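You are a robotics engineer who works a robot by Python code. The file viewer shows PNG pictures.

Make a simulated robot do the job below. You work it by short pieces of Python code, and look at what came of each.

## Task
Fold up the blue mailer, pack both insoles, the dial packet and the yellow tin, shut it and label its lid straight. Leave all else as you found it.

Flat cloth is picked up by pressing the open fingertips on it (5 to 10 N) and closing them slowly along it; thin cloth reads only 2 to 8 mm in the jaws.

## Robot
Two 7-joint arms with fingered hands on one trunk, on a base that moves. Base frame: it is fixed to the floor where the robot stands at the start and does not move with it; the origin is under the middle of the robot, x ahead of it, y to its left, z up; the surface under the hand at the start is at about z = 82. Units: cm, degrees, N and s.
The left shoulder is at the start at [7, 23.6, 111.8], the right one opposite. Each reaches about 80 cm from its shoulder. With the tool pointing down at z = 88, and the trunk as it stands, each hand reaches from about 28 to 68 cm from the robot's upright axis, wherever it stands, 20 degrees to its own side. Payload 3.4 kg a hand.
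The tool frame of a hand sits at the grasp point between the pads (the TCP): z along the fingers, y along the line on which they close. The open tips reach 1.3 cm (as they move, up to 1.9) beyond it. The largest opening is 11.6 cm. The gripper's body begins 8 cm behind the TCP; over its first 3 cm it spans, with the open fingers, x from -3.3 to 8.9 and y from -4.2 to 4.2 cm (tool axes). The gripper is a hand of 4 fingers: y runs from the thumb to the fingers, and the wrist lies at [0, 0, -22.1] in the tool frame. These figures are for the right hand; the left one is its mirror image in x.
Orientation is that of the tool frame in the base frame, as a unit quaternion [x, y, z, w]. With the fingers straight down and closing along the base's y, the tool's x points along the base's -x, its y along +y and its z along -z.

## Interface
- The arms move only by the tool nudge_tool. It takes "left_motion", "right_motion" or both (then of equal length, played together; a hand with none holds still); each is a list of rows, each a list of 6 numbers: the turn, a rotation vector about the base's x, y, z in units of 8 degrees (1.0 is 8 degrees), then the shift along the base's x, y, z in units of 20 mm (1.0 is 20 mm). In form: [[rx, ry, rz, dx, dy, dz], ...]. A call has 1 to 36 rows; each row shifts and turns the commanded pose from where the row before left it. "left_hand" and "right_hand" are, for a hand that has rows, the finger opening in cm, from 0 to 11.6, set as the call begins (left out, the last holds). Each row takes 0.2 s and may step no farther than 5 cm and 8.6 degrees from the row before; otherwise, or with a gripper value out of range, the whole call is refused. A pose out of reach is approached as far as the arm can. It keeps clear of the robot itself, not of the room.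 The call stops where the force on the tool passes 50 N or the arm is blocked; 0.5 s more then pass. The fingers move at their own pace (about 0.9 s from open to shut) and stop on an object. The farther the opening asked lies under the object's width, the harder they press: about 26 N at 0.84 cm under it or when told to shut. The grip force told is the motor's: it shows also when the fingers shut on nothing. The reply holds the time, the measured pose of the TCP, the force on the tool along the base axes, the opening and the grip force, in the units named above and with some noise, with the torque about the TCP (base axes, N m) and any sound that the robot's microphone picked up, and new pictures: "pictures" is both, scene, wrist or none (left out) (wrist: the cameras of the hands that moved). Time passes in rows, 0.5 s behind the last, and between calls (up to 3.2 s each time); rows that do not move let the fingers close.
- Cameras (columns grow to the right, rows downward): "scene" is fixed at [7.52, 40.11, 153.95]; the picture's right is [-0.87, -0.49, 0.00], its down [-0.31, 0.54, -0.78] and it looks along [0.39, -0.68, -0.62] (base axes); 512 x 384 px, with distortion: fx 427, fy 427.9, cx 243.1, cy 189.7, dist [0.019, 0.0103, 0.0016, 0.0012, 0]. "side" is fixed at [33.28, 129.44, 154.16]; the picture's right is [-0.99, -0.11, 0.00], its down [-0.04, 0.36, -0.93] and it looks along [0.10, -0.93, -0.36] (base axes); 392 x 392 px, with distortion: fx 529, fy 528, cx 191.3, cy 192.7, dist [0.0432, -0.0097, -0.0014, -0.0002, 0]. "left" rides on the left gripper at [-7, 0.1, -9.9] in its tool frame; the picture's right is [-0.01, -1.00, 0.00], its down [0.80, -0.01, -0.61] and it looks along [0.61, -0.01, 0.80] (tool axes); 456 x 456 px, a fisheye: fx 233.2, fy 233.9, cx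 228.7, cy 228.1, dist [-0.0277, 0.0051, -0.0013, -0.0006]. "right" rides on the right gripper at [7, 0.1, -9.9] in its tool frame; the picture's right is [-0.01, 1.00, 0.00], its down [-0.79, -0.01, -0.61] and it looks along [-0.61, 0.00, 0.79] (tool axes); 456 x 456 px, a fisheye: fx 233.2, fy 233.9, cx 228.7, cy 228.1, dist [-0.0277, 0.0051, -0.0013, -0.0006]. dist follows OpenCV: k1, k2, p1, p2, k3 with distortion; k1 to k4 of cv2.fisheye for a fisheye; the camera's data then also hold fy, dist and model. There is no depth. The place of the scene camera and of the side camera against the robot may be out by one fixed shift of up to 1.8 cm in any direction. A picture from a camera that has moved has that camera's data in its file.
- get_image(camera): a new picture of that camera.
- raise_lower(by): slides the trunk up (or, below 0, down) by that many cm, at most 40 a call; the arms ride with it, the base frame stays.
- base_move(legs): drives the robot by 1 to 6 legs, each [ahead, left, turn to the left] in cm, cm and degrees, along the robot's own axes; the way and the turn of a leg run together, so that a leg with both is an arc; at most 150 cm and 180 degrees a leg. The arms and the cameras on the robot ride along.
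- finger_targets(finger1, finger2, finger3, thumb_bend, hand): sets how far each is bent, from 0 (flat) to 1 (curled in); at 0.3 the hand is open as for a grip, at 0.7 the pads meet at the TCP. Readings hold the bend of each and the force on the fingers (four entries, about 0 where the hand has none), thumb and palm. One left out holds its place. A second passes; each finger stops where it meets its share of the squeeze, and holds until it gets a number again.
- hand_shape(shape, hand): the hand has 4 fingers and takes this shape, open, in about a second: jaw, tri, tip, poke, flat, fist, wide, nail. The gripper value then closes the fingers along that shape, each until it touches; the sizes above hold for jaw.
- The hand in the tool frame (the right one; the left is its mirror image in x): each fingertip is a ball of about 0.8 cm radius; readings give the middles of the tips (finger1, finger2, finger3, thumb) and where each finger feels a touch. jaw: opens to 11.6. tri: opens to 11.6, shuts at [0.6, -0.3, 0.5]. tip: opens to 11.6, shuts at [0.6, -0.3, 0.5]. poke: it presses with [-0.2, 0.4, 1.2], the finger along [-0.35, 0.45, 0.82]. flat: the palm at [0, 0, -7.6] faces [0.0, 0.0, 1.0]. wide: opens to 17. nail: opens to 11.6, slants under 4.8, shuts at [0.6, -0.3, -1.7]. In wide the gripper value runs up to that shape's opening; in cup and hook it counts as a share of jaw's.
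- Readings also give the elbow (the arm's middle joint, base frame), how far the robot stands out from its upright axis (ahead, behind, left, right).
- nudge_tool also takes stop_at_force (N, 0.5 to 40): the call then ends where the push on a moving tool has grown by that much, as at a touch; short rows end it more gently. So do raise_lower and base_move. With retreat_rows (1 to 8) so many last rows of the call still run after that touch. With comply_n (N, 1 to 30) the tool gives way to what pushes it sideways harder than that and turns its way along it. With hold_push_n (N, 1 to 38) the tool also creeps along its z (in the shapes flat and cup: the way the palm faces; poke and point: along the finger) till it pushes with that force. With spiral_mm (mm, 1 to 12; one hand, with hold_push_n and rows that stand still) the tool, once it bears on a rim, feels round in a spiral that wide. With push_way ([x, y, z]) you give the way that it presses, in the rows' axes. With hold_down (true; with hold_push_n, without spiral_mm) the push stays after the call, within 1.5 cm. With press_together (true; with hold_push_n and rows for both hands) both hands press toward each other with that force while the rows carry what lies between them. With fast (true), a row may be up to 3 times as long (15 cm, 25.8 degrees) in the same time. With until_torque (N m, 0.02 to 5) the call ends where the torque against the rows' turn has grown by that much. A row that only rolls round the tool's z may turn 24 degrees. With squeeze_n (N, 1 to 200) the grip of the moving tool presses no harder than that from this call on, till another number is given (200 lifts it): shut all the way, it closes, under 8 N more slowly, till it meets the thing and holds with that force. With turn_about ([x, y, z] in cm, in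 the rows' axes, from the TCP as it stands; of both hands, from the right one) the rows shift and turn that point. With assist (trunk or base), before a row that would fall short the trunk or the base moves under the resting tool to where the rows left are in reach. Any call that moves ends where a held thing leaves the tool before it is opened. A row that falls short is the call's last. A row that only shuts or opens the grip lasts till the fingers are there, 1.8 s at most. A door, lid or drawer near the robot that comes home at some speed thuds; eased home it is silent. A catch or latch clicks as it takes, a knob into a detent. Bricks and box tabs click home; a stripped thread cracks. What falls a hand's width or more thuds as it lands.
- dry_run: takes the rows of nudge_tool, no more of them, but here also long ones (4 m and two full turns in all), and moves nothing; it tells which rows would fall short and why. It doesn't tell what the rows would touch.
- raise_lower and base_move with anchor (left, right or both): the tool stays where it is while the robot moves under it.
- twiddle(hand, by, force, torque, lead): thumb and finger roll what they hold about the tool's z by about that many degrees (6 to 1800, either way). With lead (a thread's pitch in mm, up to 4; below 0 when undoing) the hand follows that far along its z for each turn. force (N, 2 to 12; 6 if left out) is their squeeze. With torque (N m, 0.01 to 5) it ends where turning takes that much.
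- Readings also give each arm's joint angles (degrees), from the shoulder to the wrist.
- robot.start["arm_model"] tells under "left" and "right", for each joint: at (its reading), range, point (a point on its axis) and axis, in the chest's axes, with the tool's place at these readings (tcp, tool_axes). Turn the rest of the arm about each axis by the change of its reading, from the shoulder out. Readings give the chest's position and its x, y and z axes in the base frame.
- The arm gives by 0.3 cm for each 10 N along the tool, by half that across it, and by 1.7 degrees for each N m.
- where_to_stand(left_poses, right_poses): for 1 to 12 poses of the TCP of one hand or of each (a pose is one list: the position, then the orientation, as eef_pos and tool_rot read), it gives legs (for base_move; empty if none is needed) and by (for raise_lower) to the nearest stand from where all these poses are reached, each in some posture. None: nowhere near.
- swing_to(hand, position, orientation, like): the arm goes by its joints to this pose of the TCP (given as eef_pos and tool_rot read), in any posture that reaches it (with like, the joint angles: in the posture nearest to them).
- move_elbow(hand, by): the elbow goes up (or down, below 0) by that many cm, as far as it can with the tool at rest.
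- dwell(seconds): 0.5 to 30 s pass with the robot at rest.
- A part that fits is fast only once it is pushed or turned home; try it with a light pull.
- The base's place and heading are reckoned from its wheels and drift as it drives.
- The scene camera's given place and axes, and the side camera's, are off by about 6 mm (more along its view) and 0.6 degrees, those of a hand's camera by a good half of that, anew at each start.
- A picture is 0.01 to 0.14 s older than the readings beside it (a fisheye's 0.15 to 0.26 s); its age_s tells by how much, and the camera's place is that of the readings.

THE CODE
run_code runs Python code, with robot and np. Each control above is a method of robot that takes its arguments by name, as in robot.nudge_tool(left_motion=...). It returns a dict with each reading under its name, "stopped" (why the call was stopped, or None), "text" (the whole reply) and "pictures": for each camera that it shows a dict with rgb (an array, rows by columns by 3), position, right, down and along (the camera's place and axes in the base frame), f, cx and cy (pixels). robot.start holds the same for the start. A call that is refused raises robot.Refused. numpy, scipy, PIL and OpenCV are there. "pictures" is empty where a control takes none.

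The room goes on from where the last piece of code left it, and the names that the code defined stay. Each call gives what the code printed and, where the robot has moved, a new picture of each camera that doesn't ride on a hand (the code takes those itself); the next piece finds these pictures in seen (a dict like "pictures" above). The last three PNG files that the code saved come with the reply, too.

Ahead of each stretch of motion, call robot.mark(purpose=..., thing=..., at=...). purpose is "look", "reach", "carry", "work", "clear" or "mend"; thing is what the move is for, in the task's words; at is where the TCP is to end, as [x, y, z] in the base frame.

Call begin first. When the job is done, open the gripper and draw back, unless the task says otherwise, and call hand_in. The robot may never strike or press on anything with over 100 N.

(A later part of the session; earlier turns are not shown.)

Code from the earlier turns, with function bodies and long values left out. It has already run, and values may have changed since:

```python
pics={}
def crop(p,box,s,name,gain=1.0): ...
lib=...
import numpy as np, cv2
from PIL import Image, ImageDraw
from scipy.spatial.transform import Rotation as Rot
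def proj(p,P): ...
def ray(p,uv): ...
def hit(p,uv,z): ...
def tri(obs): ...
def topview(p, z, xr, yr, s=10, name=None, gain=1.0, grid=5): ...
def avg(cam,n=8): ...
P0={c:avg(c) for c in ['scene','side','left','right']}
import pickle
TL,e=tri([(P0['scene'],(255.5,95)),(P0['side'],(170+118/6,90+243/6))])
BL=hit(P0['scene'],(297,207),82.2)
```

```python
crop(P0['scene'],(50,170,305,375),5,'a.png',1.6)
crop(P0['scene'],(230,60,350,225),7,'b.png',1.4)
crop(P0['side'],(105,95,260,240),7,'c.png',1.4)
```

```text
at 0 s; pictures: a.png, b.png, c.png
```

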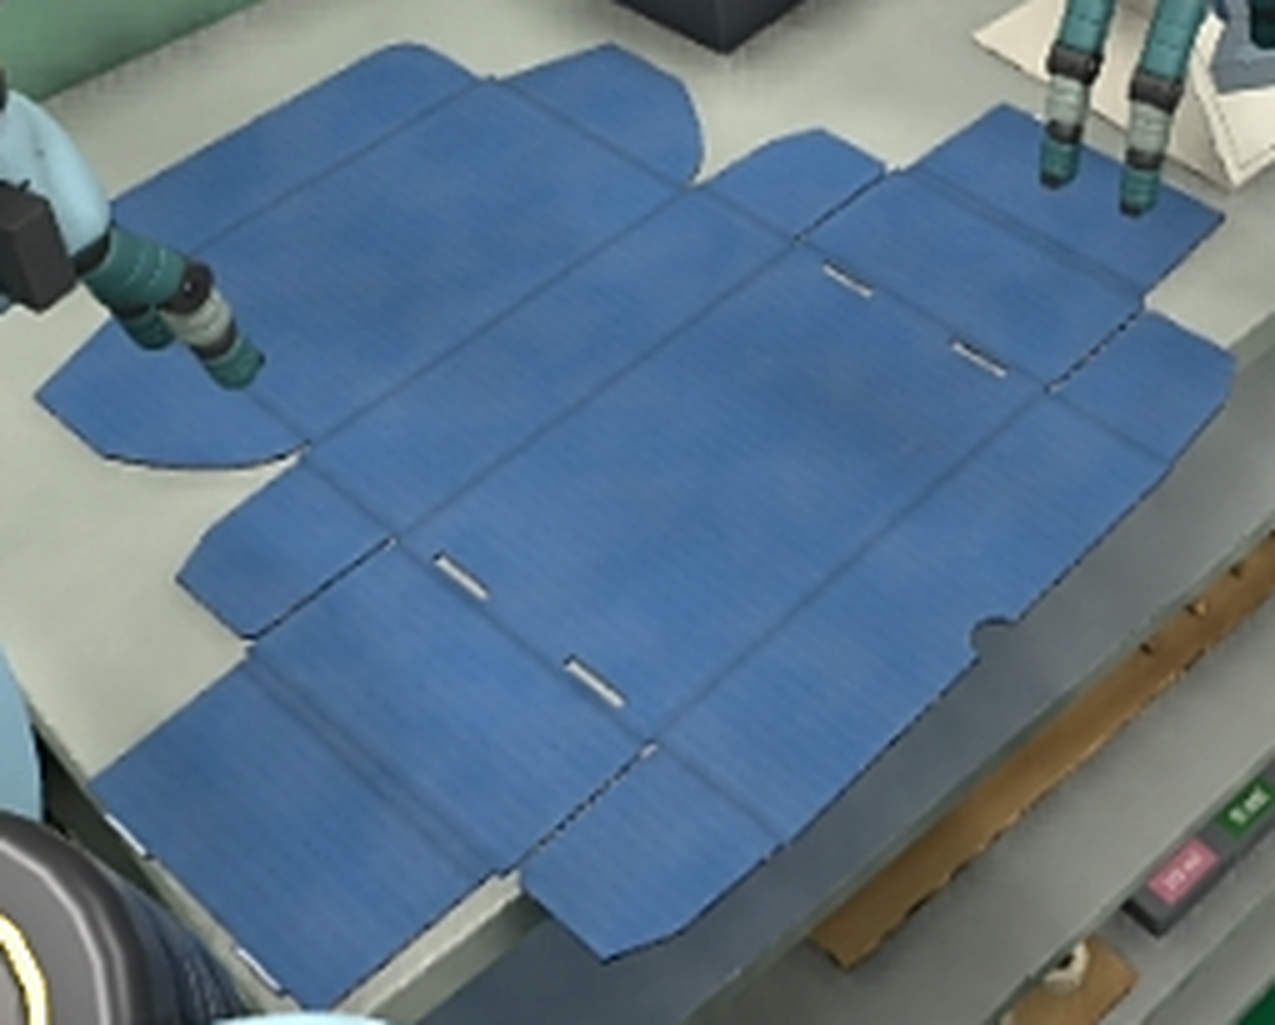

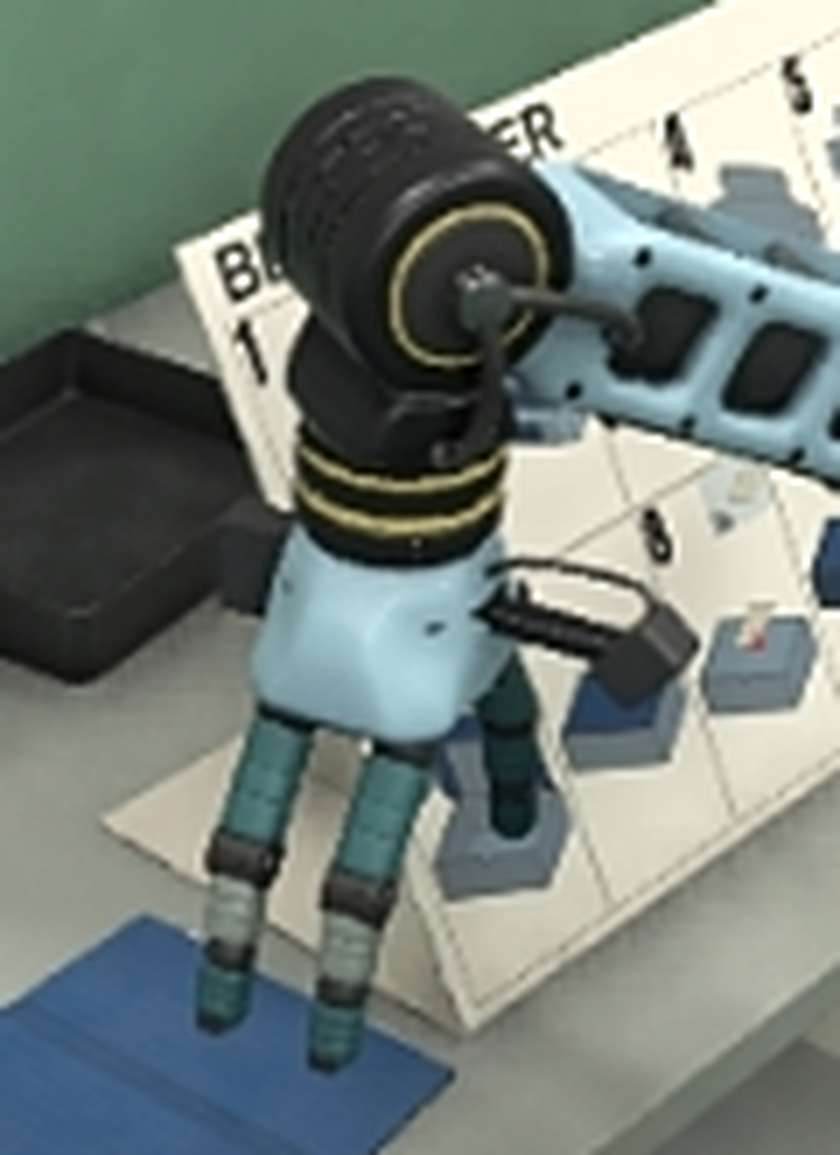

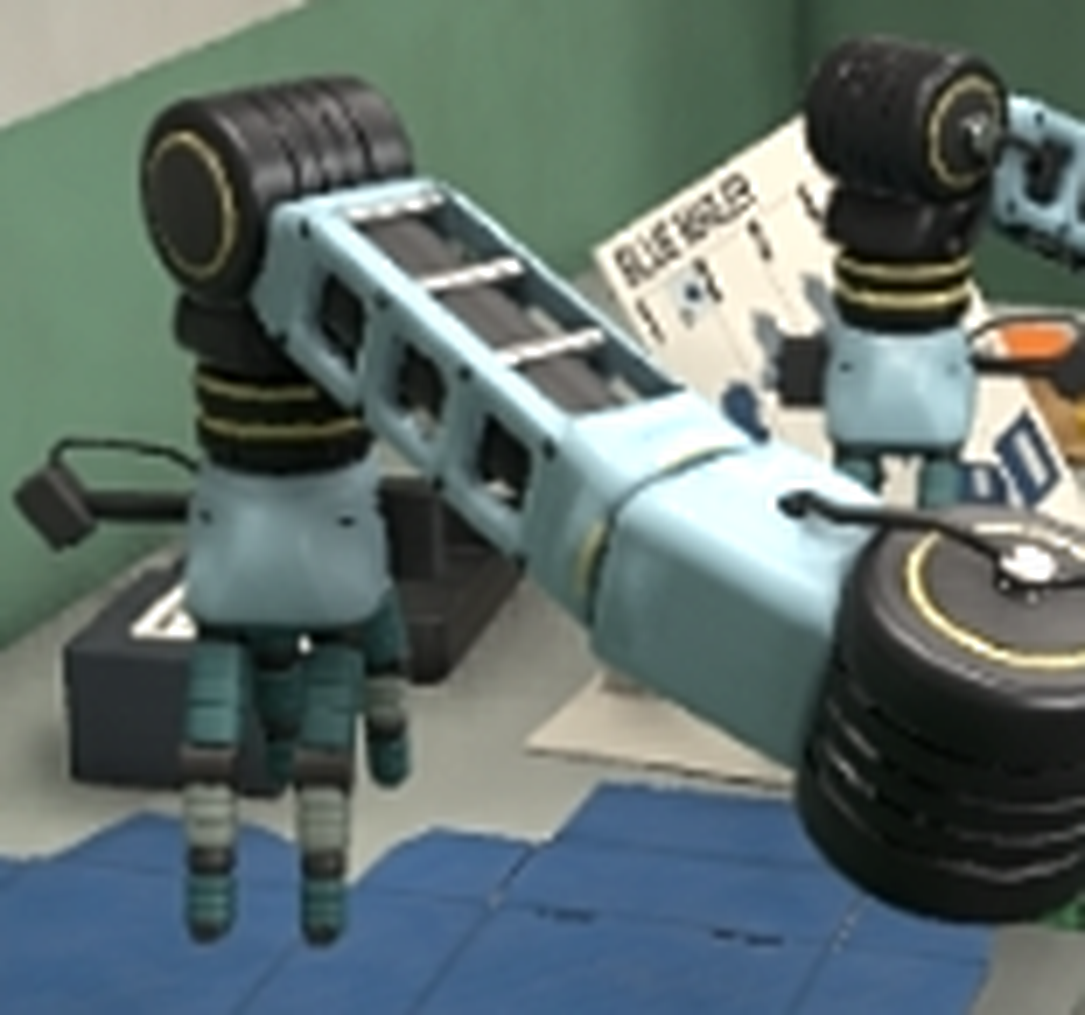

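```python
from scipy.optimize import least_squares
def cp(o,s): return lambda X,Y:(o[0]+X/s-.5,o[1]+Y/s-.5)
# points: (name, su, sv): mirrored in u by su, in v by sv
l=cp((195,0),4); r_=cp((130,80),4.5); sd=cp((50,195),6); sc=cp((50,170),5)
obs=[]
def add(cam,f,L):
    for n,su,sv,X,Y in L: obs.append((cam,n,su,sv,f(X,Y)))
add('left',l,[('inner',1,1,142,333),('inner',1,-1,65,735),('eartip',1,1,424,226),('earch',1,1,503,216),('wroot',1,1,652,263),('slit',1,1,581,435),('slit',1,-1,440,820),
 ('slo',1,1,571,496),('sli',1,1,546,580),('sli',1,-1,497,701),('slo',1,-1,470,773),('eartip',1,-1,234,898),('earch',1,-1,290,933),('slit',-1,1,971,646),('slit',-1,-1,831,913),
 ('slo',-1,1,950,682),('sli',-1,1,924,742),('sli',-1,-1,878,827),('slo',-1,-1,850,878),('wroot',-1,1,1013,510),('inner',-1,-1,972,940),('wc1',1,1,530,37)])
add('right',r_,[('inner',-1,-1,95,301),('inner',-1,1,97,747),('slit',-1,-1,712,366),('slit',-1,1,562,825),('slo',-1,-1,700,451),('sli',-1,-1,668,557),('sli',-1,1,616,700),('slo',-1,1,591,777),
 ('eartip',-1,-1,456,98),('earch',-1,-1,577,68),('ftop',-1,1,792,103),('eartip',-1,1,323,902),('earch',-1,1,385,932),('wroot',-1,1,530,958),('wc1',-1,1,350,1032),('wc2',-1,1,338,1098),('wfar',-1,1,465,1135)])
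add('side',sd,[('inner',1,1,476,558),('inner',1,-1,805,607),('eartip',1,1,416,415),('wroot',1,1,447,362),('wc2',1,1,152,386),('wfar',1,1,168,317),('slit',1,1,585,388),('slit',1,-1,920,437),
 ('eartip',1,-1,1000,533),('earch',1,-1,1045,495),('inner',-1,1,843,72),('slit',-1,1,752,175),('slit',-1,-1,1047,212),('wc2',-1,1,452,97),('wfar',-1,1,368,137),('slo',1,1,637,390),('sli',1,1,702,399),('sli',1,-1,810,413),('slo',1,-1,876,423)])
add('scene',sc,[('inner',1,1,87,785),('eartip',1,1,176,578),('earch',1,1,212,527),('wroot',1,1,312,444),('wc1',1,1,103,455),('wc2',1,1,35,397),('slit',1,1,394,540),('slit',1,-1,654,745),
 ('slo',1,1,436,558),('sli',1,1,486,597),('sli',1,-1,567,661),('slo',1,-1,622,704),('eartip',1,-1,604,959),('earch',1,-1,680,930),('ftop',1,1,786,843),('ftop',-1,1,1172,463),('eartip',-1,-1,1234,355),
 ('slit',-1,-1,1048,391),('slit',-1,1,797,239),('slo',-1,1,826,264),('sli',-1,1,871,293),('sli',-1,-1,952,343),('slo',-1,-1,1005,373),('inner',-1,-1,1225,217),('inner',-1,1,1003,103),('eartip',-1,1,822,128),
 ('wroot',-1,1,693,186),('wc2',-1,1,611,43),('wc1',-1,1,683,80),('wfar',-1,1,492,79)])
init=dict(inner=(27.5,7.5),eartip=(19.5,13),earch=(17,14.8),wroot=(11.5,15.3),slit=(12,8),slo=(11.7,5.7),sli=(11.7,2.5),wc1=(17.5,24),wc2=(17.5,28),ftop=(12,-15),wfar=(11.3,30.5))
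names=list(init)
# fingertips of the hands as known points
S=robot.start
def tipsW(r,h):
    R=Rot.from_quat(r[h+'_tool_rot']); return np.array(r[h+'_eef_pos'])+R.apply(np.array(r[h+'_fingertips']))
tl=tipsW(S,'left'); tr=tipsW(S,'right'); print(tl,tr)
c7=cp((105,95),7); b7=cp((230,60),7)
known=[('side',np.array([56.19+1.9,14.31+6.6,102.8]),c7(210,915)),('side',np.array([56.19-1.9,14.31+6.6,102.8]),c7(324,918)),('side',np.array([56.19-1.9,14.31-6.6,102.8]),c7(389,763)),
 ('scene',np.array([37.41+1.9,-29.31+6.6,95.8]),b7(221,1005)),('scene',np.array([37.41-1.9,-29.31+6.6,95.8]),b7(333,1045)),('scene',np.array([37.41-1.9,-29.31-6.6,95.8]),b7(512,815)),('scene',np.array([56.19-1.9,14.31-6.6,102.8]),sc(238,367))]
cams=['scene','side','left','right']
def corr(p,c):
    q=dict(p); A=np.stack([p['right'],p['down'],p['along']],1)
    q['position']=p['position']+A@c[:3]; A2=A@Rot.from_rotvec(np.radians(c[3:])).as_matrix()
    q['right'],q['down'],q['along']=A2.T; return q
def W(b,u,v,w=0):
    th=np.radians(b[2]); return np.array([b[0]+v*np.cos(th)-u*np.sin(th),b[1]+v*np.sin(th)+u*np.cos(th),b[3]+w])
def res(x,show=False):
    b=x[:4]; C={c:x[4+6*i:10+6*i] for i,c in enumerate(cams)}; pt={n:x[28+2*i:30+2*i] for i,n in enumerate(names)}
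    Q={c:corr(P0[c],C[c]) for c in cams}; o=[]
    for cam,n,su,sv,uv in obs:
        e=proj(Q[cam],W(b,pt[n][0]*su,pt[n][1]*sv))-uv; o+=list(e/0.6)
        if show and np.linalg.norm(e)>1.0: print(cam,n,su,sv,e.round(1))
    for cam,X,uv in known:
        e=proj(Q[cam],X)-uv; o+=list(e/0.8)
        if show: print('tip',cam,e.round(1))
    for c in cams:
        s=(1.3,0.6) if c in('scene','side') else (0.25,0.35)
        o+=list(C[c][:3]/s[0])+list(C[c][3:]/s[1])
    return np.array(o)
x0=np.r_[50,-12,-10.5,82.2,np.zeros(24),np.array([init[n] for n in names]).ravel()]
f=least_squares(res,x0,loss='soft_l1'); x=f.x; res(x,True)
print(x[:4].round(2)); CC={c:x[4+6*i:10+6*i] for i,c in enumerate(cams)}
for c in cams: print(c,CC[c].round(2))
for i,n in enumerate(names): print(n,x[28+2*i:30+2*i].round(2))
print('sd',np.sqrt(np.diag(np.linalg.inv(f.jac.T@f.jac)))[:4])
B0=x[:4].copy()
```

```text
[[ 58.08305727  20.83727389 102.78305727]
 [ 54.29318475  20.90475363 102.83318475]
 [ 54.23678487   7.70486643 102.80678487]
 [ 58.14681699   7.71698637 102.83681699]] [[ 35.49680381 -22.7138132   95.76      ]
 [ 39.34679611 -22.7061132   95.82      ]
 [ 39.37325609 -35.93608674  95.76      ]
 [ 35.49322385 -35.92384678  95.79      ]]
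left earch 1 -1 [-1.5 -0.7]
side eartip 1 1 [0.3 5.4]
side earch 1 -1 [-1.   2.1]
scene wroot -1 1 [-1.7  0.3]
tip side [ 0.1 -0.2]
tip side [0.3 0.1]
tip side [0.3 0.3]
tip scene [-0.1 -0.4]
tip scene [-0.  -0.4]
tip scene [ 0. -0.]
tip scene [0.2 0.5]
[ 49.73 -11.98 -10.31  82.12]
scene [ 0.37 -0.15  0.48  0.48 -0.6  -0.05]
side [-0.04  0.7   0.97  0.21  0.08  0.29]
left [-0.06  0.14  0.45 -0.06  0.05  0.05]
right [-0.19  0.04 -0.21 -0.07  0.03 -0.17]
inner [27.82  7.37]
eartip [19.87 13.45]
earch [17.34 14.73]
wroot [11.71 15.45]
slit [12.49  8.15]
slo [12.08  5.83]
sli [12.06  2.58]
wc1 [17.93 22.05]
wc2 [17.91 27.84]
ftop [ 12.34 -15.18]
wfar [11.4  30.38]
sd [0.11992953 0.15653298 0.17621826 0.17583264]
at 0 s; pictures: none, as the robot has not moved
```

```python
lib2=r'''
def corr(p,c):
    q=dict(p); A=np.stack([p['right'],p['down'],p['along']],1)
    q['position']=p['position']+A@c[:3]; A2=A@Rot.from_rotvec(np.radians(c[3:])).as_matrix()
    q['right'],q['down'],q['along']=A2.T; return q
def W(b,u,v,w=0):
    th=np.radians(b[2]); u,v,w=np.broadcast_arrays(u,v,w)
    return np.stack([b[0]+v*np.cos(th)-u*np.sin(th),b[1]+v*np.sin(th)+u*np.cos(th),b[3]+w],-1)
def Winv(b,P):
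    th=np.radians(b[2]); P=np.asarray(P,float); dx=P[...,0]-b[0]; dy=P[...,1]-b[1]
    return np.stack([-dx*np.sin(th)+dy*np.cos(th),dx*np.cos(th)+dy*np.sin(th),P[...,2]-b[3]],-1)
def bview(p,b,w,ur,vr,s=16,name=None,gain=1.0,grid=2):
    H=int((vr[1]-vr[0])*s);Wd=int((ur[1]-ur[0])*s)
    vs=vr[1]-(np.arange(H)+.5)/s; us=ur[1]-(np.arange(Wd)+.5)/s
    V,U=np.meshgrid(vs,us,indexing='ij')
    uv=proj(p,W(b,U,V,w)).astype(np.float32)
    im=cv2.remap(p['rgb'],uv[...,0],uv[...,1],cv2.INTER_CUBIC)
    I=Image.fromarray(np.clip(im.astype(float)*gain,0,255).astype(np.uint8)); D=ImageDraw.Draw(I)
    if grid:
        for v in np.arange(np.ceil(vr[0]/grid)*grid,vr[1],grid):
            for u in np.arange(np.ceil(ur[0]/grid)*grid,ur[1],grid):
                a=(ur[1]-u)*s;c=(vr[1]-v)*s; D.point([a,c],fill=(255,60,60)); D.point([a+1,c],fill=(255,60,60)); D.point([a,c+1],fill=(255,60,60))
            D.text((2,(vr[1]-v)*s-5),'%g'%v,fill=(255,255,0))
        for u in np.arange(np.ceil(ur[0]/grid)*grid,ur[1],grid): D.text(((ur[1]-u)*s-6,2),'%g'%u,fill=(255,255,0))
    if name: I.save(name)
    return I
'''
open('lib.py','a').write(lib2); exec(lib2)
Q0={c:corr(P0[c],CC[c]) for c in cams}
bview(Q0['scene'],B0,0,(-40,32),(-18,44),16,'a.png',1.6)
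bview(Q0['left'],B0,0,(0,32),(-16,26),25,'b.png',1.1)
bview(Q0['right'],B0,0,(-36,-4),(-18,32),22,'c.png',2.2)
# table edges
print('corner',hit(Q0['left'],l(32,740),82.0), hit(Q0['side'],sd(815,632),82.0))
print('left edge',hit(Q0['left'],l(255,5),82.0),hit(Q0['side'],sd(0,460),82.0))
print('front edge',hit(Q0['right'],r_(0,40),82.0),hit(Q0['right'],r_(450,128),82.0),hit(Q0['scene'],sc(1275,310),82.0),hit(Q0['scene'],sc(525,890),82.0))
```

```text
corner [47.14462753 17.96338471 82.        ] [46.91864494 18.32950118 82.        ]
left edge [74.0415309  10.68226424 82.        ] [84.95928523  7.88812385 82.        ]
front edge [ 30.55248843 -39.73711323  82.        ] [ 33.68745465 -29.26363405  82.        ] [ 32.59382384 -33.07118278  82.        ] [44.35996037  9.19674402 82.        ]
at 0 s; pictures: a.png, b.png, c.png
```

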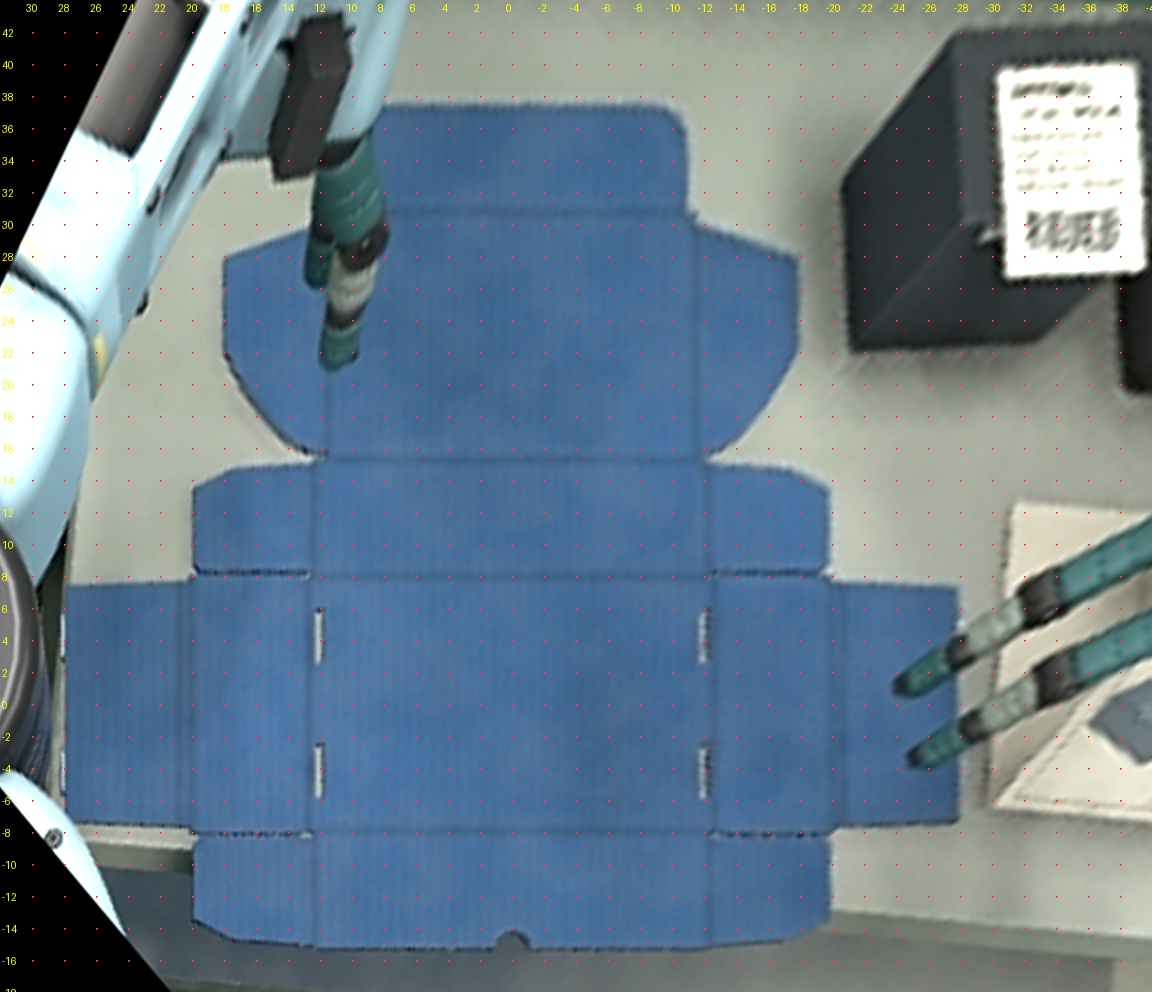

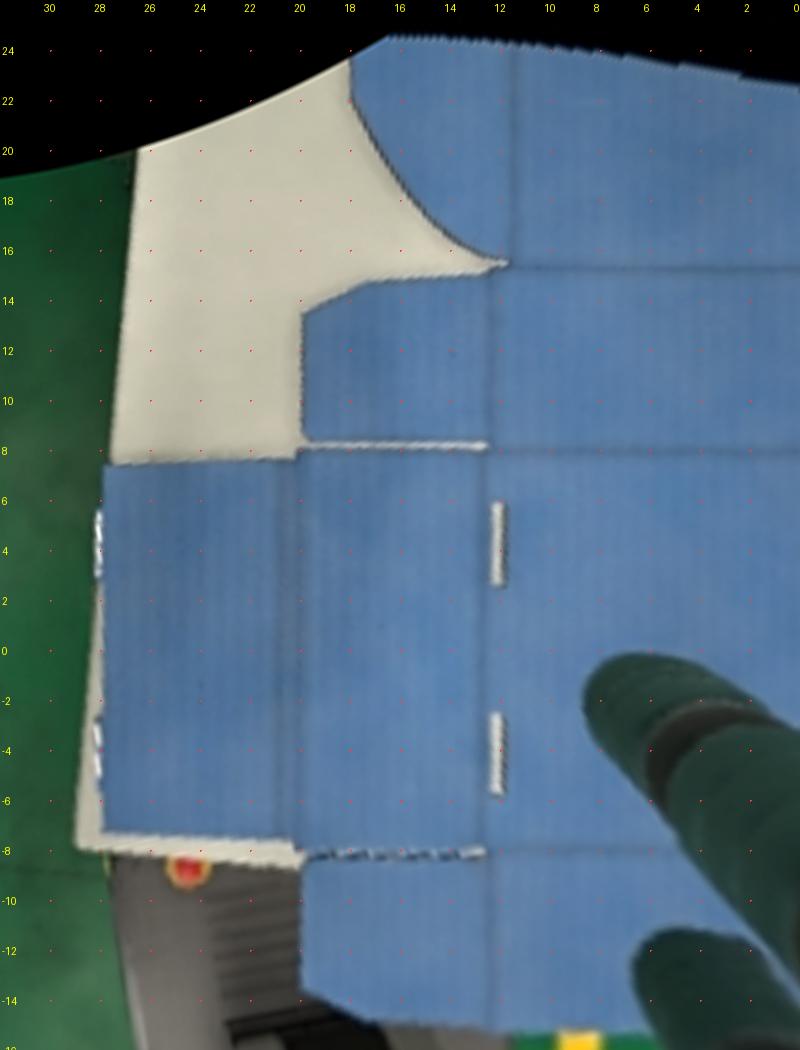

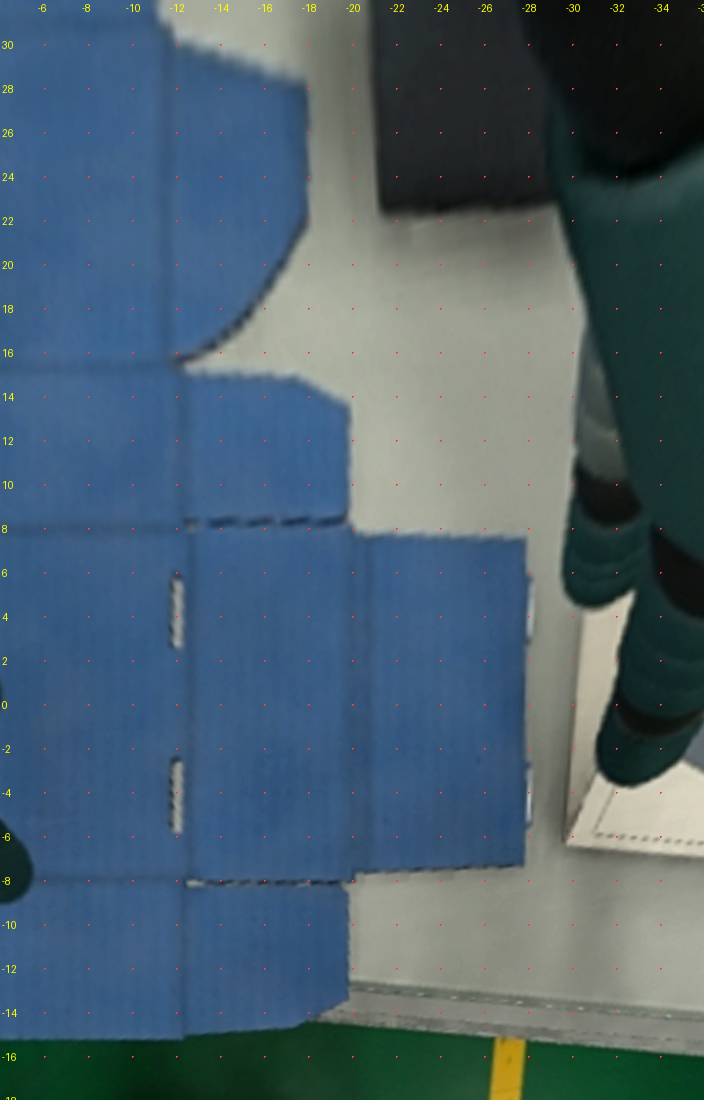

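```python
L=Q0['left'];Rr=Q0['right']
print('pole foot',hit(L,(441/2,541/2),2)); 
for uv in [(387,530),(440,570),(430,493)]: print(' foot rim',hit(L,(uv[0]/2,uv[1]/2),2))
print('pole dir',ray(L,(439/2,715/2)), L['position'])
for uv in [(302,208),(272,404),(302,405),(100,190)]: print('bench foot',hit(L,(uv[0]/2,uv[1]/2),0))
for z in (70,80,90):print('bench top',z,hit(L,(150/2,250/2),z),hit(L,(150/2,400/2),z))
print('extinguisher',hit(L,(355/2,600/2),5))
X,e=tri([(L,(464/2,389/2)),(Rr,(691/2,95/2))]);print('estop',X,e)
for uv in [(497,60),(540,117),(680,133),(730,95),(500,5)]: print('base',hit(Rr,(uv[0]/2,uv[1]/2),X[2]-3))
topview(L,0,(-120,100),(-80,140),4,'a.png',1.6,grid=20)
crop(P0['side'],(230,20,392,392),3,'b.png',1.5)
```

```text
pole foot [-59.69899638  18.76216499   2.        ]
 foot rim [-54.4640881   37.47672096   2.        ]
 foot rim [-76.16972393  19.41158651   2.        ]
 foot rim [-36.95108656  21.94194895   2.        ]
pole dir [-0.93555498  0.02883258 -0.35214372] [ 62.73834093  14.26344134 113.00376408]
bench foot [51.46327491 51.56596265  0.        ]
bench foot [-4.54053842 68.68794866  0.        ]
bench foot [-5.13269437 59.04416672  0.        ]
bench foot [ 6.98930882e+01  1.14994703e+02 -1.42108547e-14]
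bench top 70 [56.94442594 46.58854097 70.        ] [38.42513101 52.5282174  70.        ]
bench top 80 [58.29173009 39.07173393 80.        ] [44.07887097 43.63021117 80.        ]
bench top 90 [59.63903424 31.5549269  90.        ] [49.73261092 34.73220494 90.        ]
extinguisher [-93.86017747  54.51993036   5.        ]
estop [13.35103182 12.06727018 23.84732788] [0.3375384730441529, 0.33749461697960514]
base [ 11.98454411 -22.67917318  20.84732788]
base [ 22.70868401 -15.2264161   20.84732788]
base [21.55324761 11.39204843 20.84732788]
base [10.46776611 22.04597891 20.84732788]
base [  0.35427156 -22.11337136  20.84732788]
at 0 s; pictures: a.png, b.png
```

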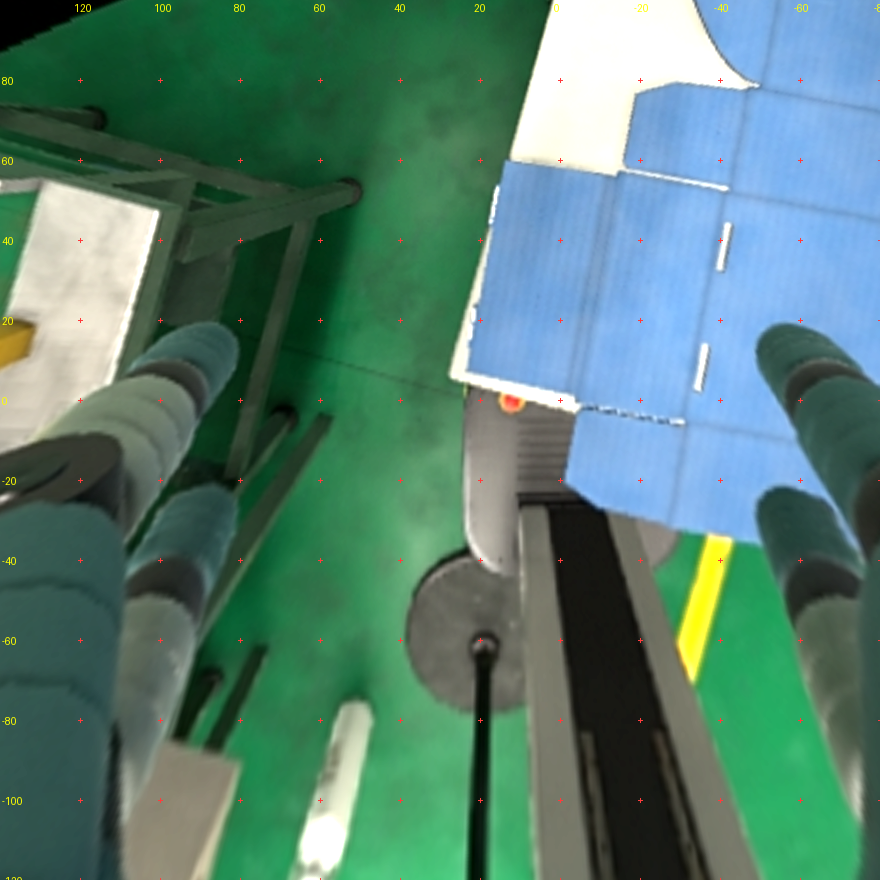

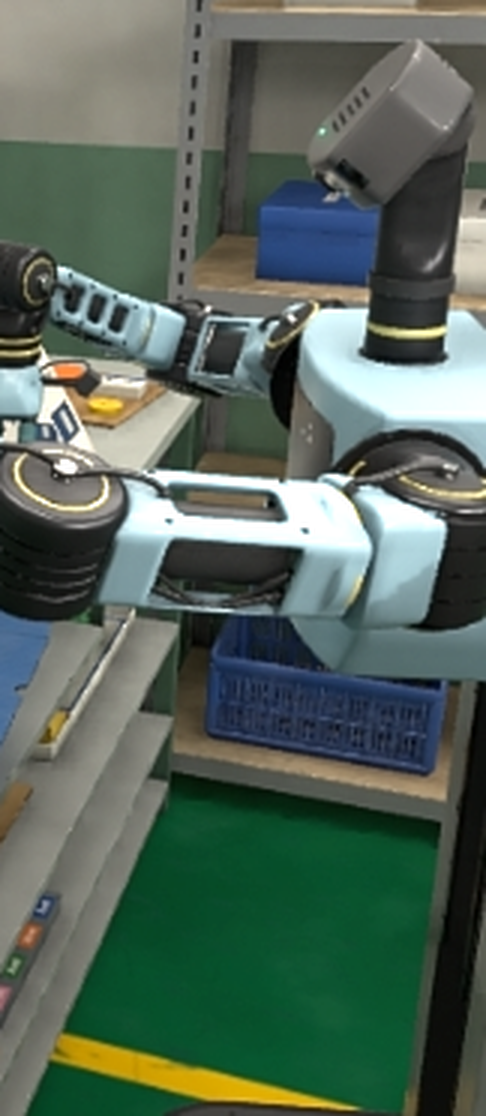

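```python
lib3=r'''
AM=robot.start['arm_model']
def fk(h,q,full=False):
    m=AM[h]; R=np.eye(3); t=np.zeros(3); pts=[]
    for i in range(7):
        a=np.array(m['axis'][i]);a/=np.linalg.norm(a); p=np.array(m['point'][i])
        pts.append(R@p+t)
        Ri=Rot.from_rotvec(a*np.radians(q[i]-m['at'][i])).as_matrix()
        t=t+R@(p-Ri@p); R=R@Ri
    T=R@np.array(m['tcp'])+t; Rt=R@np.array(m['tool_axes']).T
    return (T,Rt,pts) if full else (T,Rt)
def chestT(x,y,hd,z): return np.array([x,y,z]),Rot.from_euler('z',hd,degrees=True).as_matrix()
def ik(h,ch,P,R,q0,wreg=0.002):
    Pc=ch[1].T@(np.array(P)-ch[0]); Rc=ch[1].T@R; rg=np.array(AM[h]['range']); q0=np.clip(np.array(q0,float),rg[:,0]+.5,rg[:,1]-.5)
    def r(q):
        T,Rt=fk(h,q); return np.r_[T-Pc,Rot.from_matrix(Rt@Rc.T).as_rotvec()*30,(q-q0)*wreg]
    f=least_squares(r,q0,bounds=(rg[:,0],rg[:,1])); e=r(f.x)
    return f.x,np.linalg.norm(e[:3]),np.degrees(np.linalg.norm(e[3:6])/30),ch[1]@fk(h,f.x,True)[2][3]+ch[0]
def Rb(b): # columns: u, v, w directions of the box frame in the base frame
    th=np.radians(b[2]); return np.array([[-np.sin(th),np.cos(th),0],[np.cos(th),np.sin(th),0],[0,0,1.]])
def Dir(b,d): return Rb(b)@np.asarray(d,float)
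def toolR(h,z,cam):
    z=np.array(z,float);z/=np.linalg.norm(z); c=np.array(cam,float); c-=z*(c@z); c/=np.linalg.norm(c)
    x=c if h=='right' else -c
    return np.stack([x,np.cross(z,x),z],1)
def sd_(a): return np.sin(np.radians(a))
def cd_(a): return np.cos(np.radians(a))
TC=np.array([47.05,18.1,-15.6,82.0])   # table corner frame
'''
open('lib.py','a').write(lib3); exec(lib3)
sdc=Q0['side']
for uv in [(326.7,163),(343,243),(335,125),(333,70),(370,34)]:
    r=ray(sdc,uv); print([ (sdc['position']+r*(y-sdc['position'][1])/r[1]).round(1) for y in (0,12)])
r=ray(L,(170/2,270/2)); print('conveyor leg top',L['position']+r*(51.6-L['position'][1])/r[1])
c=W(TC,-13.5,6.3); B1=np.array([c[0],c[1],-21.6,82.15]); print(B1)
def forkpose(b,sv,a,pitch,uc=17.3,rad=3.65,su=1,h='left'):
    # wall at angle a; sv=-1 front, +1 back
    er=np.array([0,sv*cd_(a),sd_(a)]); eu=np.array([su,0,0.])
    z=-(eu*cd_(pitch)+er*sd_(pitch)); P=np.array([su*uc,sv*8,-0.05])+rad*er-0.5*z
    return W(b,*P),toolR(h,Dir(b,z),Dir(b,er))
for tu,tv,hd,zc in [(-15,-32,-15.6,112),(-20,-32,-15.6,112),(-15,-33,-21.6,112),(-20,-33,-21.6,112),(-15,-33,-21.6,118)]:
    p=W(TC,tu,tv); ch=chestT(p[0],p[1],hd,zc); print('stance',tu,tv,hd,zc,p.round(1))
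    q=S['left_joint angles']
    for sv,a,pt in [(-1,60,30),(-1,0,5),(-1,60,15),(-1,115,25),(1,60,15),(1,0,0),(1,115,25)]:
        q,e1,e2,el=ik('left',ch,*forkpose(B1,sv,a,pt),q); print('  ',sv,a,q.round(0),round(e1,1),round(e2,1),el.round(0))
    q=S['right_joint angles']
    for t in (0,25):
        q,e1,e2,el=ik('right',ch,W(B1,-6,-1,1.3),toolR('right',Dir(B1,[0,sd_(t),-cd_(t)]),Dir(B1,[0,-1,0])),q); print('   R',t,q.round(0),round(e1,1),round(e2,1),el.round(0))
```

```text
[array([ 13.4,   0. , 112.3]), array([ 15.2,  12. , 116.1])]
[array([ 7.3,  0. , 90.3]), array([ 9.7, 12. , 96.2])]
[array([ 12.3,   0. , 121.9]), array([ 14.2,  12. , 124.9])]
[array([ 14.,   0., 135.]), array([ 15.8,  12. , 136.7])]
[array([  6.6,   0. , 143. ]), array([  9.1,  12. , 143.9])]
conveyor leg top [52.19170276 51.6        59.65736635]
[ 49.48750659   3.40311048 -21.6         82.15      ]
stance -15 -32 -15.6 112 [12.2 12.3 82. ]
   -1 60 [ 150.  147. -147.  141.  -80.   90. -172.] 6.4 11.8 [21. 51. 92.]
   -1 0 [ 170.  147. -147.  144.  -66.   95. -172.] 20.9 53.3 [28. 49. 90.]
   -1 60 [ 156.  147. -147.  132.  -67.   96. -172.] 9.1 16.0 [23. 51. 91.]
   -1 115 [  55.   77.  -82.  102.  -31.   72. -172.] 0.0 0.0 [ 39.  56. 107.]
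   1 60 [  61.   41.  -80.   47.  -25.   92. -171.] 0.0 0.0 [ 49.  43. 102.]
   1 0 [  56.   22.  -77.   12.  -15.  106. -122.] 0.3 0.3 [49. 35. 98.]
   1 115 [  11.   29.    2.  104.  -90.   91. -172.] 4.4 10.3 [36. 44. 89.]
   R 0 [  48.   22.  -62.  114. -123.  112.  172.] 0.0 0.0 [ 30. -25.  96.]
   R 25 [  39.   22.  -68.  129. -157.  114.  172.] 0.0 0.0 [ 27. -25.  92.]
stance -20 -32 -15.6 112 [10.9  7.4 82. ]
   -1 60 [ 158.  147. -147.  132.  -78.   98. -172.] 6.7 13.3 [22. 46. 91.]
   -1 0 [ 170.  147. -134.  144.  -55.  103. -172.] 23.6 50.6 [26. 45. 90.]
   -1 60 [ 164.  147. -147.  122.  -65.  105. -172.] 8.9 16.5 [24. 45. 90.]
   -1 115 [ 162.  147. -147.  113.  -70.  115. -147.] 7.4 10.0 [24. 45. 90.]
   1 60 [ 170.  147. -147.  104.  -68.  108. -139.] 17.7 20.3 [27. 44. 90.]
   1 0 [ 170.  147. -147.   96.  -63.  104.  -80.] 19.8 20.4 [27. 44. 90.]
   1 115 [ 170.  147. -147.  118.  -77.   99. -172.] 12.9 14.6 [27. 44. 90.]
   R 0 [  47.   11.  -61.  107. -129.  115.  172.] 0.0 0.0 [ 30. -25.  94.]
   R 25 [  39.   12.  -70.  121. -161.  115.  172.] 0.3 0.6 [ 28. -25.  92.]
stance -15 -33 -21.6 112 [11.2 12.5 82. ]
   -1 60 [ 148.  147. -147.  139.  -82.   87. -172.] 5.7 12.1 [23. 51. 92.]
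   -1 0 [ 170.  147. -139.  144.  -62.   99. -172.] 22.1 50.6 [31. 48. 90.]
   -1 60 [ 156.  147. -147.  130.  -69.   95. -172.] 8.2 16.5 [26. 50. 91.]
   -1 115 [  10.   82.  -37.  104.  -33.   73. -172.] 0.0 0.0 [ 39.  56. 107.]
   1 60 [  44.   46.  -47.   53.  -43.   95. -164.] 0.0 0.0 [47. 43. 99.]
   1 0 [  46.   34.  -50.   27.  -33.  102. -117.] 0.0 0.0 [48. 38. 97.]
   1 115 [   5.   28.   13.  107.  -90.   94. -172.] 4.4 10.3 [36. 43. 89.]
   R 0 [  52.   15.  -65.  106. -123.  111.  167.] 0.0 0.0 [ 28. -24.  96.]
   R 25 [  47.   18.  -73.  122. -152.  109.  172.] 0.0 0.0 [ 25. -25.  94.]
stance -20 -33 -21.6 112 [ 9.9  7.7 82. ]
   -1 60 [ 154.  147. -141.  132.  -78.   97. -172.] 7.1 14.1 [24. 45. 91.]
   -1 0 [ 170.  147. -124.  144.  -49.  108. -172.] 25.0 47.1 [29. 44. 90.]
   -1 60 [ 162.  147. -144.  120.  -65.  105. -172.] 9.0 17.4 [27. 44. 90.]
   -1 115 [ 162.  147. -147.  108.  -71.  115. -148.] 3.9 6.3 [27. 44. 90.]
   1 60 [ 170.  147. -147.   99.  -69.  107. -142.] 13.7 17.0 [29. 43. 90.]
   1 0 [ 170.  147. -147.   90.  -63.  103.  -84.] 15.6 17.2 [29. 43. 90.]
   1 115 [ 170.  147. -147.  114.  -79.   97. -172.] 9.1 13.7 [29. 43. 90.]
   R 0 [  54.    6.  -68.   98. -125.  110.  169.] 0.0 0.0 [ 29. -25.  97.]
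   R 25 [  46.    7.  -74.  114. -156.  111.  172.] 0.0 0.0 [ 26. -25.  93.]
stance -15 -33 -21.6 118 [11.2 12.5 82. ]
   -1 60 [ -23.  104.  -37.  120. -164.  -39.  -98.] 0.0 0.0 [ 40.  56. 122.]
   -1 0 [ -66.  100.   -2.  105. -164.  -68. -162.] 4.9 6.7 [ 41.  55. 117.]
   -1 60 [ -66.  107.   -0.  105. -159.  -60. -102.] 0.2 0.3 [ 44.  53. 119.]
   -1 115 [ -66.  132.   -0.   97. -157.  -66.  -41.] 0.5 0.6 [ 50.  45. 123.]
   1 60 [ -66.  145.    0.   83. -137.  -76.  -30.] 7.4 10.2 [ 52.  39. 125.]
   1 0 [ -66.  140.    0.   88. -129.  -75.   25.] 11.6 16.0 [ 51.  41. 124.]
   1 115 [ -66.  138.    0.   92. -130.  -61.  -93.] 1.9 2.4 [ 51.  42. 124.]
   R 0 [  46.   16.  -68.  102. -130.  104.  163.] 0.0 0.0 [ 26. -24. 100.]
   R 25 [  42.   20.  -78.  117. -159.  100.  172.] 0.0 0.0 [ 23. -25.  99.]
at 0 s; pictures: none, as the robot has not moved
```

```python
def ikc(h,ch,P,R,q0):
    # ik that prefers joints off their limits
    Pc=ch[1].T@(np.array(P)-ch[0]); Rc=ch[1].T@R; rg=np.array(AM[h]['range']); q0=np.clip(np.array(q0,float),rg[:,0]+.5,rg[:,1]-.5)
    def r(q):
        T,Rt=fk(h,q); m=np.minimum(q-rg[:,0],rg[:,1]-q)
        return np.r_[T-Pc,Rot.from_matrix(Rt@Rc.T).as_rotvec()*30,(q-q0)*0.0005,0.003*np.maximum(0,25-m)]
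    f=least_squares(r,q0,bounds=(rg[:,0],rg[:,1])); e=r(f.x)
    return f.x,np.linalg.norm(e[:3]),np.degrees(np.linalg.norm(e[3:6])/30),ch[1]@fk(h,f.x,True)[2][3]+ch[0]
def sidepose(b,h,u,w,pitch,v=0):
    su=1 if h=='left' else -1
    return W(b,u,v,w),toolR(h,Dir(b,[-su*cd_(pitch),0,-sd_(pitch)]),Dir(b,[0,-1,0]))
for tu,tv,hd,zc in [(-15,-33,-21.6,112),(-15,-33,-21.6,117),(-12,-33,-21.6,117),(-18,-33,-21.6,115),(-15,-33,-30,117)]:
    p=W(TC,tu,tv); ch=chestT(p[0],p[1],hd,zc); print('stance',tu,tv,hd,zc,p.round(1),Winv(B1,p).round(1))
    q=[50,60,-60,90,140,-80,-60]
    for sv,a,pt in [(-1,0,5),(-1,60,15),(-1,115,25),(1,60,15),(1,0,0),(1,115,25)]:
        q,e1,e2,el=ikc('left',ch,*forkpose(B1,sv,a,pt),q); print('  ',sv,a,q.round(0),round(e1,1),round(e2,1),el.round(0))
    for u,w,pt in [(26,-1,20),(22,8,45),(13,12,70),(12,1.5,90),(0,1.3,90)]:
        q,e1,e2,el=ikc('left',ch,*sidepose(B1,'left',u,w,pt),q); print('   side',u,q.round(0),round(e1,1),round(e2,1),el.round(0))
    q=S['right_joint angles']
    for t in (0,25):
        q,e1,e2,el=ikc('right',ch,W(B1,-6,-1,1.3),toolR('right',Dir(B1,[sd_(15)*sd_(t),cd_(15)*sd_(t),-cd_(t)]),Dir(B1,[-sd_(15),-cd_(15),0])),q); print('   R',t,q.round(0),round(e1,1),round(e2,1),el.round(0))
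    for u,w,pt in [(-26,-1,20),(-22,8,45),(-13,12,70),(-12,1.5,90)]:
        q,e1,e2,el=ikc('right',ch,*sidepose(B1,'right',u,w,pt),q); print('   Rside',u,q.round(0),round(e1,1),round(e2,1),el.round(0))
```

```text
stance -15 -33 -21.6 112 [11.2 12.5 82. ] [ -5.6 -38.9  -0.2]
   -1 0 [ -37.   46.   10.  100.  139.  -85. -112.] 0.0 0.0 [25. 54. 95.]
   -1 60 [-43.  47.  23. 115. 129. -77. -38.] 0.0 0.0 [24. 55. 97.]
   -1 115 [-12.  64.  -2. 104. 129. -85.  21.] 0.0 0.0 [ 35.  55. 100.]
   1 60 [ 42.  44. -43.  53. 134. -96.  17.] 0.0 0.0 [47. 43. 98.]
   1 0 [  44.   33.  -43.   27.  141. -102.   65.] 0.0 0.0 [48. 38. 96.]
   1 115 [  4.  48.  -3.  94. 114. -77. -17.] 0.0 0.0 [37. 49. 94.]
   side 26 [   2.   56.   -8.   76.  127.  -93. -104.] 0.0 0.0 [38. 52. 97.]
   side 22 [ -2.  73.   2. 109. 117. -81. -74.] 0.0 0.0 [ 38.  55. 104.]
   side 13 [ 52.  63. -42. 123.  95. -94. -35.] 0.0 0.0 [ 46.  49. 105.]
   side 12 [ 66.  54. -76. 121.  75. -92. -24.] 0.0 0.0 [ 50.  45. 105.]
   side 0 [ 75.  30. -87. 111.  77. -91. -10.] 0.0 0.0 [ 53.  34. 106.]
   R 0 [  69.   20.  -81.  106. -108.   96.  159.] 0.0 0.0 [ 30. -27. 103.]
   R 25 [  51.   25.  -76.  126. -146.   99.  161.] 0.0 0.0 [ 25. -28.  96.]
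   Rside -26 [ -3.  35.   3.  94. -75.  91.  92.] 0.0 0.0 [  5. -27.  90.]
   Rside -22 [ 11.  47.  -6. 120. -87.  90. 128.] 0.0 0.0 [  8. -33.  94.]
   Rside -13 [ 62.  43. -55. 121. -93.  94. 162.] 0.0 0.0 [ 21. -35. 104.]
   Rside -12 [  66.   31.  -77.  112. -108.   97.  168.] 0.0 0.0 [ 26. -31. 103.]
stance -15 -33 -21.6 117 [11.2 12.5 82. ] [ -5.6 -38.9  -0.2]
   -1 0 [ -29.   47.   -2.   89.  140.  -85. -121.] 0.0 0.0 [28. 53. 99.]
   -1 60 [-42.  58.   9. 107. 139. -69. -53.] 0.0 0.0 [ 28.  57. 105.]
   -1 115 [-66. 102.  23. 104. 164. -62. -11.] 1.8 2.8 [ 43.  54. 117.]
   1 60 [-66. 106.  36.  98. 164. -60.   7.] 10.0 18.3 [ 44.  53. 119.]
   1 0 [-66.  95.  35. 104. 164. -54.  67.] 14.4 26.0 [ 40.  56. 116.]
   1 115 [-66.  99.  33. 105. 164. -43. -47.] 4.9 8.2 [ 42.  55. 117.]
   side 26 [ -66.   95.   24.   93.  164.  -64. -127.] 5.7 8.9 [ 40.  56. 116.]
   side 22 [-43. 100.  18. 106. 142. -57. -96.] 0.0 0.0 [ 41.  55. 119.]
   side 13 [-41. 123.  30. 124. 120. -50. -49.] 0.0 0.0 [ 46.  48. 128.]
   side 12 [-63. 144.  37. 118.  95. -49. -20.] 0.0 0.0 [ 52.  38. 125.]
   side 0 [-66. 147.  48. 121.  94. -50. -10.] 5.6 6.1 [ 52.  36. 125.]
   R 0 [  59.   19.  -79.  103. -118.   96.  155.] 0.0 0.0 [ 28. -26. 104.]
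   R 25 [  46.   26.  -79.  122. -153.   93.  160.] 0.0 0.0 [ 23. -28. 100.]
   Rside -26 [ -1.  32.   0.  85. -78.  91.  84.] 0.0 0.0 [  6. -26.  94.]
   Rside -22 [  5.  41.  -5. 117. -94.  90. 121.] 0.0 0.0 [  7. -30.  97.]
   Rside -13 [  49.   40.  -50.  121. -104.   95.  157.] 0.0 0.0 [ 20. -33. 104.]
   Rside -12 [  52.   29.  -70.  109. -121.   99.  162.] 0.0 0.0 [ 24. -29. 102.]
stance -12 -33 -21.6 117 [12.  15.4 82. ] [ -2.6 -39.2  -0.2]
   -1 0 [ -28.   47.   -6.   93.  140.  -80. -121.] 0.0 0.0 [28. 56. 99.]
   -1 60 [-40.  60.   4. 110. 140. -62. -53.] 0.0 0.0 [ 30.  60. 105.]
   -1 115 [ -3.  63. -20. 100. 128. -77.  16.] 0.0 0.0 [ 38.  56. 103.]
   1 60 [ 43.  37. -47.  44. 132. -94.  11.] 0.0 0.0 [ 48.  43. 101.]
   1 0 [  47.   23.  -47.   11.  140. -103.   55.] 0.9 1.3 [ 49.  36. 101.]
   1 115 [  6.  47. -14.  90. 115. -70. -23.] 0.0 0.0 [39. 51. 98.]
   side 26 [   5.   48.  -11.   71.  120.  -91. -107.] 0.0 0.0 [38. 52. 99.]
   side 22 [  1.  64.  -6. 109. 106. -80. -73.] 0.0 0.0 [ 39.  57. 105.]
   side 13 [ 43.  55. -42. 123.  84. -92. -34.] 0.0 0.0 [ 47.  50. 106.]
   side 12 [ 56.  46. -74. 116.  66. -92. -24.] 0.0 0.0 [ 50.  45. 106.]
   side 0 [ 65.  23. -84. 103.  67. -91. -11.] 0.0 0.0 [ 52.  34. 106.]
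   R 0 [  59.   25.  -79.  107. -117.   95.  153.] 0.0 0.0 [ 27. -26. 104.]
   R 25 [  45.   32.  -77.  125. -152.   91.  158.] 0.0 0.0 [ 22. -27. 100.]
   Rside -26 [  0.  38.  -2.  80. -72.  91.  81.] 0.0 0.0 [  6. -26.  95.]
   Rside -22 [  4.  47.  -3. 114. -89.  89. 117.] 0.0 0.0 [  6. -29.  98.]
   Rside -13 [  47.   46.  -47.  122. -101.   94.  153.] 0.0 0.0 [ 18. -32. 105.]
   Rside -12 [  52.   35.  -70.  112. -119.   98.  160.] 0.0 0.0 [ 23. -29. 103.]
stance -18 -33 -21.6 115 [10.4  9.6 82. ] [ -8.6 -38.6  -0.2]
   -1 0 [ -32.   47.    6.   90.  140.  -90. -118.] 0.0 0.0 [26. 51. 98.]
   -1 60 [-43.  51.  20. 106. 133. -79. -46.] 0.0 0.0 [ 25.  53. 101.]
   -1 115 [-12.  64.  -5.  97. 129. -87.  14.] 0.0 0.0 [ 35.  52. 102.]
   1 60 [  48.   42.  -54.   38.  139. -101.    7.] 0.0 0.0 [ 48.  38. 102.]
   1 0 [  48.   29.  -47.   11.  141. -109.   57.] 1.4 1.8 [ 48.  33. 100.]
   1 115 [  4.  49.  -5.  86. 117. -79. -25.] 0.0 0.0 [37. 47. 97.]
   side 26 [  10.   59.  -21.   64.  131.  -95. -114.] 0.0 0.0 [ 39.  48. 101.]
   side 22 [-10.  79.   1. 104. 123. -76. -85.] 0.0 0.0 [ 37.  53. 110.]
   side 13 [ 38.  66. -32. 124.  92. -92. -42.] 0.0 0.0 [ 43.  48. 107.]
   side 12 [ 52.  57. -66. 121.  69. -92. -31.] 0.0 0.0 [ 46.  44. 106.]
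   side 0 [ 66.  36. -83. 113.  70. -91. -14.] 0.0 0.0 [ 51.  34. 106.]
   R 0 [  63.   13.  -80.  100. -115.   97.  158.] 0.0 0.0 [ 29. -27. 103.]
   R 25 [  49.   19.  -80.  119. -151.   97.  163.] 0.0 0.0 [ 25. -28.  98.]
   Rside -26 [ -3.  28.   2.  93. -82.  91.  90.] 0.0 0.0 [  5. -27.  91.]
   Rside -22 [  9.  39.  -9. 121. -96.  90. 128.] 0.0 0.0 [  7. -33.  94.]
   Rside -13 [  55.   35.  -53.  120. -103.   96.  163.] 0.0 0.0 [ 22. -35. 103.]
   Rside -12 [  57.   24.  -73.  107. -118.  101.  166.] 0.0 0.0 [ 26. -31. 101.]
stance -15 -33 -30 117 [11.2 12.5 82. ] [ -5.6 -38.9  -0.2]
   -1 0 [ -42.   37.   16.   91.  135.  -90. -121.] 0.0 0.0 [27. 51. 99.]
   -1 60 [-44.  26.  32. 109. 117. -90. -42.] 0.0 0.0 [23. 49. 98.]
   -1 115 [-32.  51.  17. 102. 120. -89.  16.] 0.0 0.0 [ 34.  52. 102.]
   1 60 [ 26.  49. -28.  53. 131. -97.  11.] 0.0 0.0 [ 48.  41. 101.]
   1 0 [  41.   34.  -39.   12.  140. -109.   53.] 0.2 0.2 [ 51.  33. 101.]
   1 115 [-12.  39.  16.  93. 107. -82. -23.] 0.0 0.0 [36. 46. 96.]
   side 26 [ -15.   53.    6.   71.  125.  -93. -113.] 0.0 0.0 [ 39.  49. 101.]
   side 22 [-29.  55.  30. 112. 105. -88. -77.] 0.0 0.0 [ 36.  52. 103.]
   side 13 [  8.  68.  -5. 131.  88. -91. -38.] 0.0 0.0 [ 45.  49. 107.]
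   side 12 [ 33.  61. -50. 126.  63. -94. -27.] 0.0 0.0 [ 49.  45. 105.]
   side 0 [ 58.  41. -77. 117.  64. -92.  -9.] 0.0 0.0 [ 54.  34. 106.]
   R 0 [  63.    8.  -84.   94. -116.   93.  150.] 0.0 0.0 [ 26. -25. 105.]
   R 25 [  51.   17.  -84.  115. -150.   90.  157.] 0.0 0.0 [ 21. -26. 100.]
   Rside -26 [ 12.  30. -15.  77. -78.  90.  84.] 0.0 0.0 [  6. -26.  94.]
   Rside -22 [ 20.  37. -22. 109. -95.  90. 120.] 0.0 0.0 [  7. -30.  97.]
   Rside -13 [  57.   30.  -59.  112. -103.   94.  154.] 0.0 0.0 [ 18. -32. 105.]
   Rside -12 [  59.   19.  -77.  100. -119.   96.  158.] 0.0 0.0 [ 22. -28. 104.]
at 0 s; pictures: none, as the robot has not moved
```

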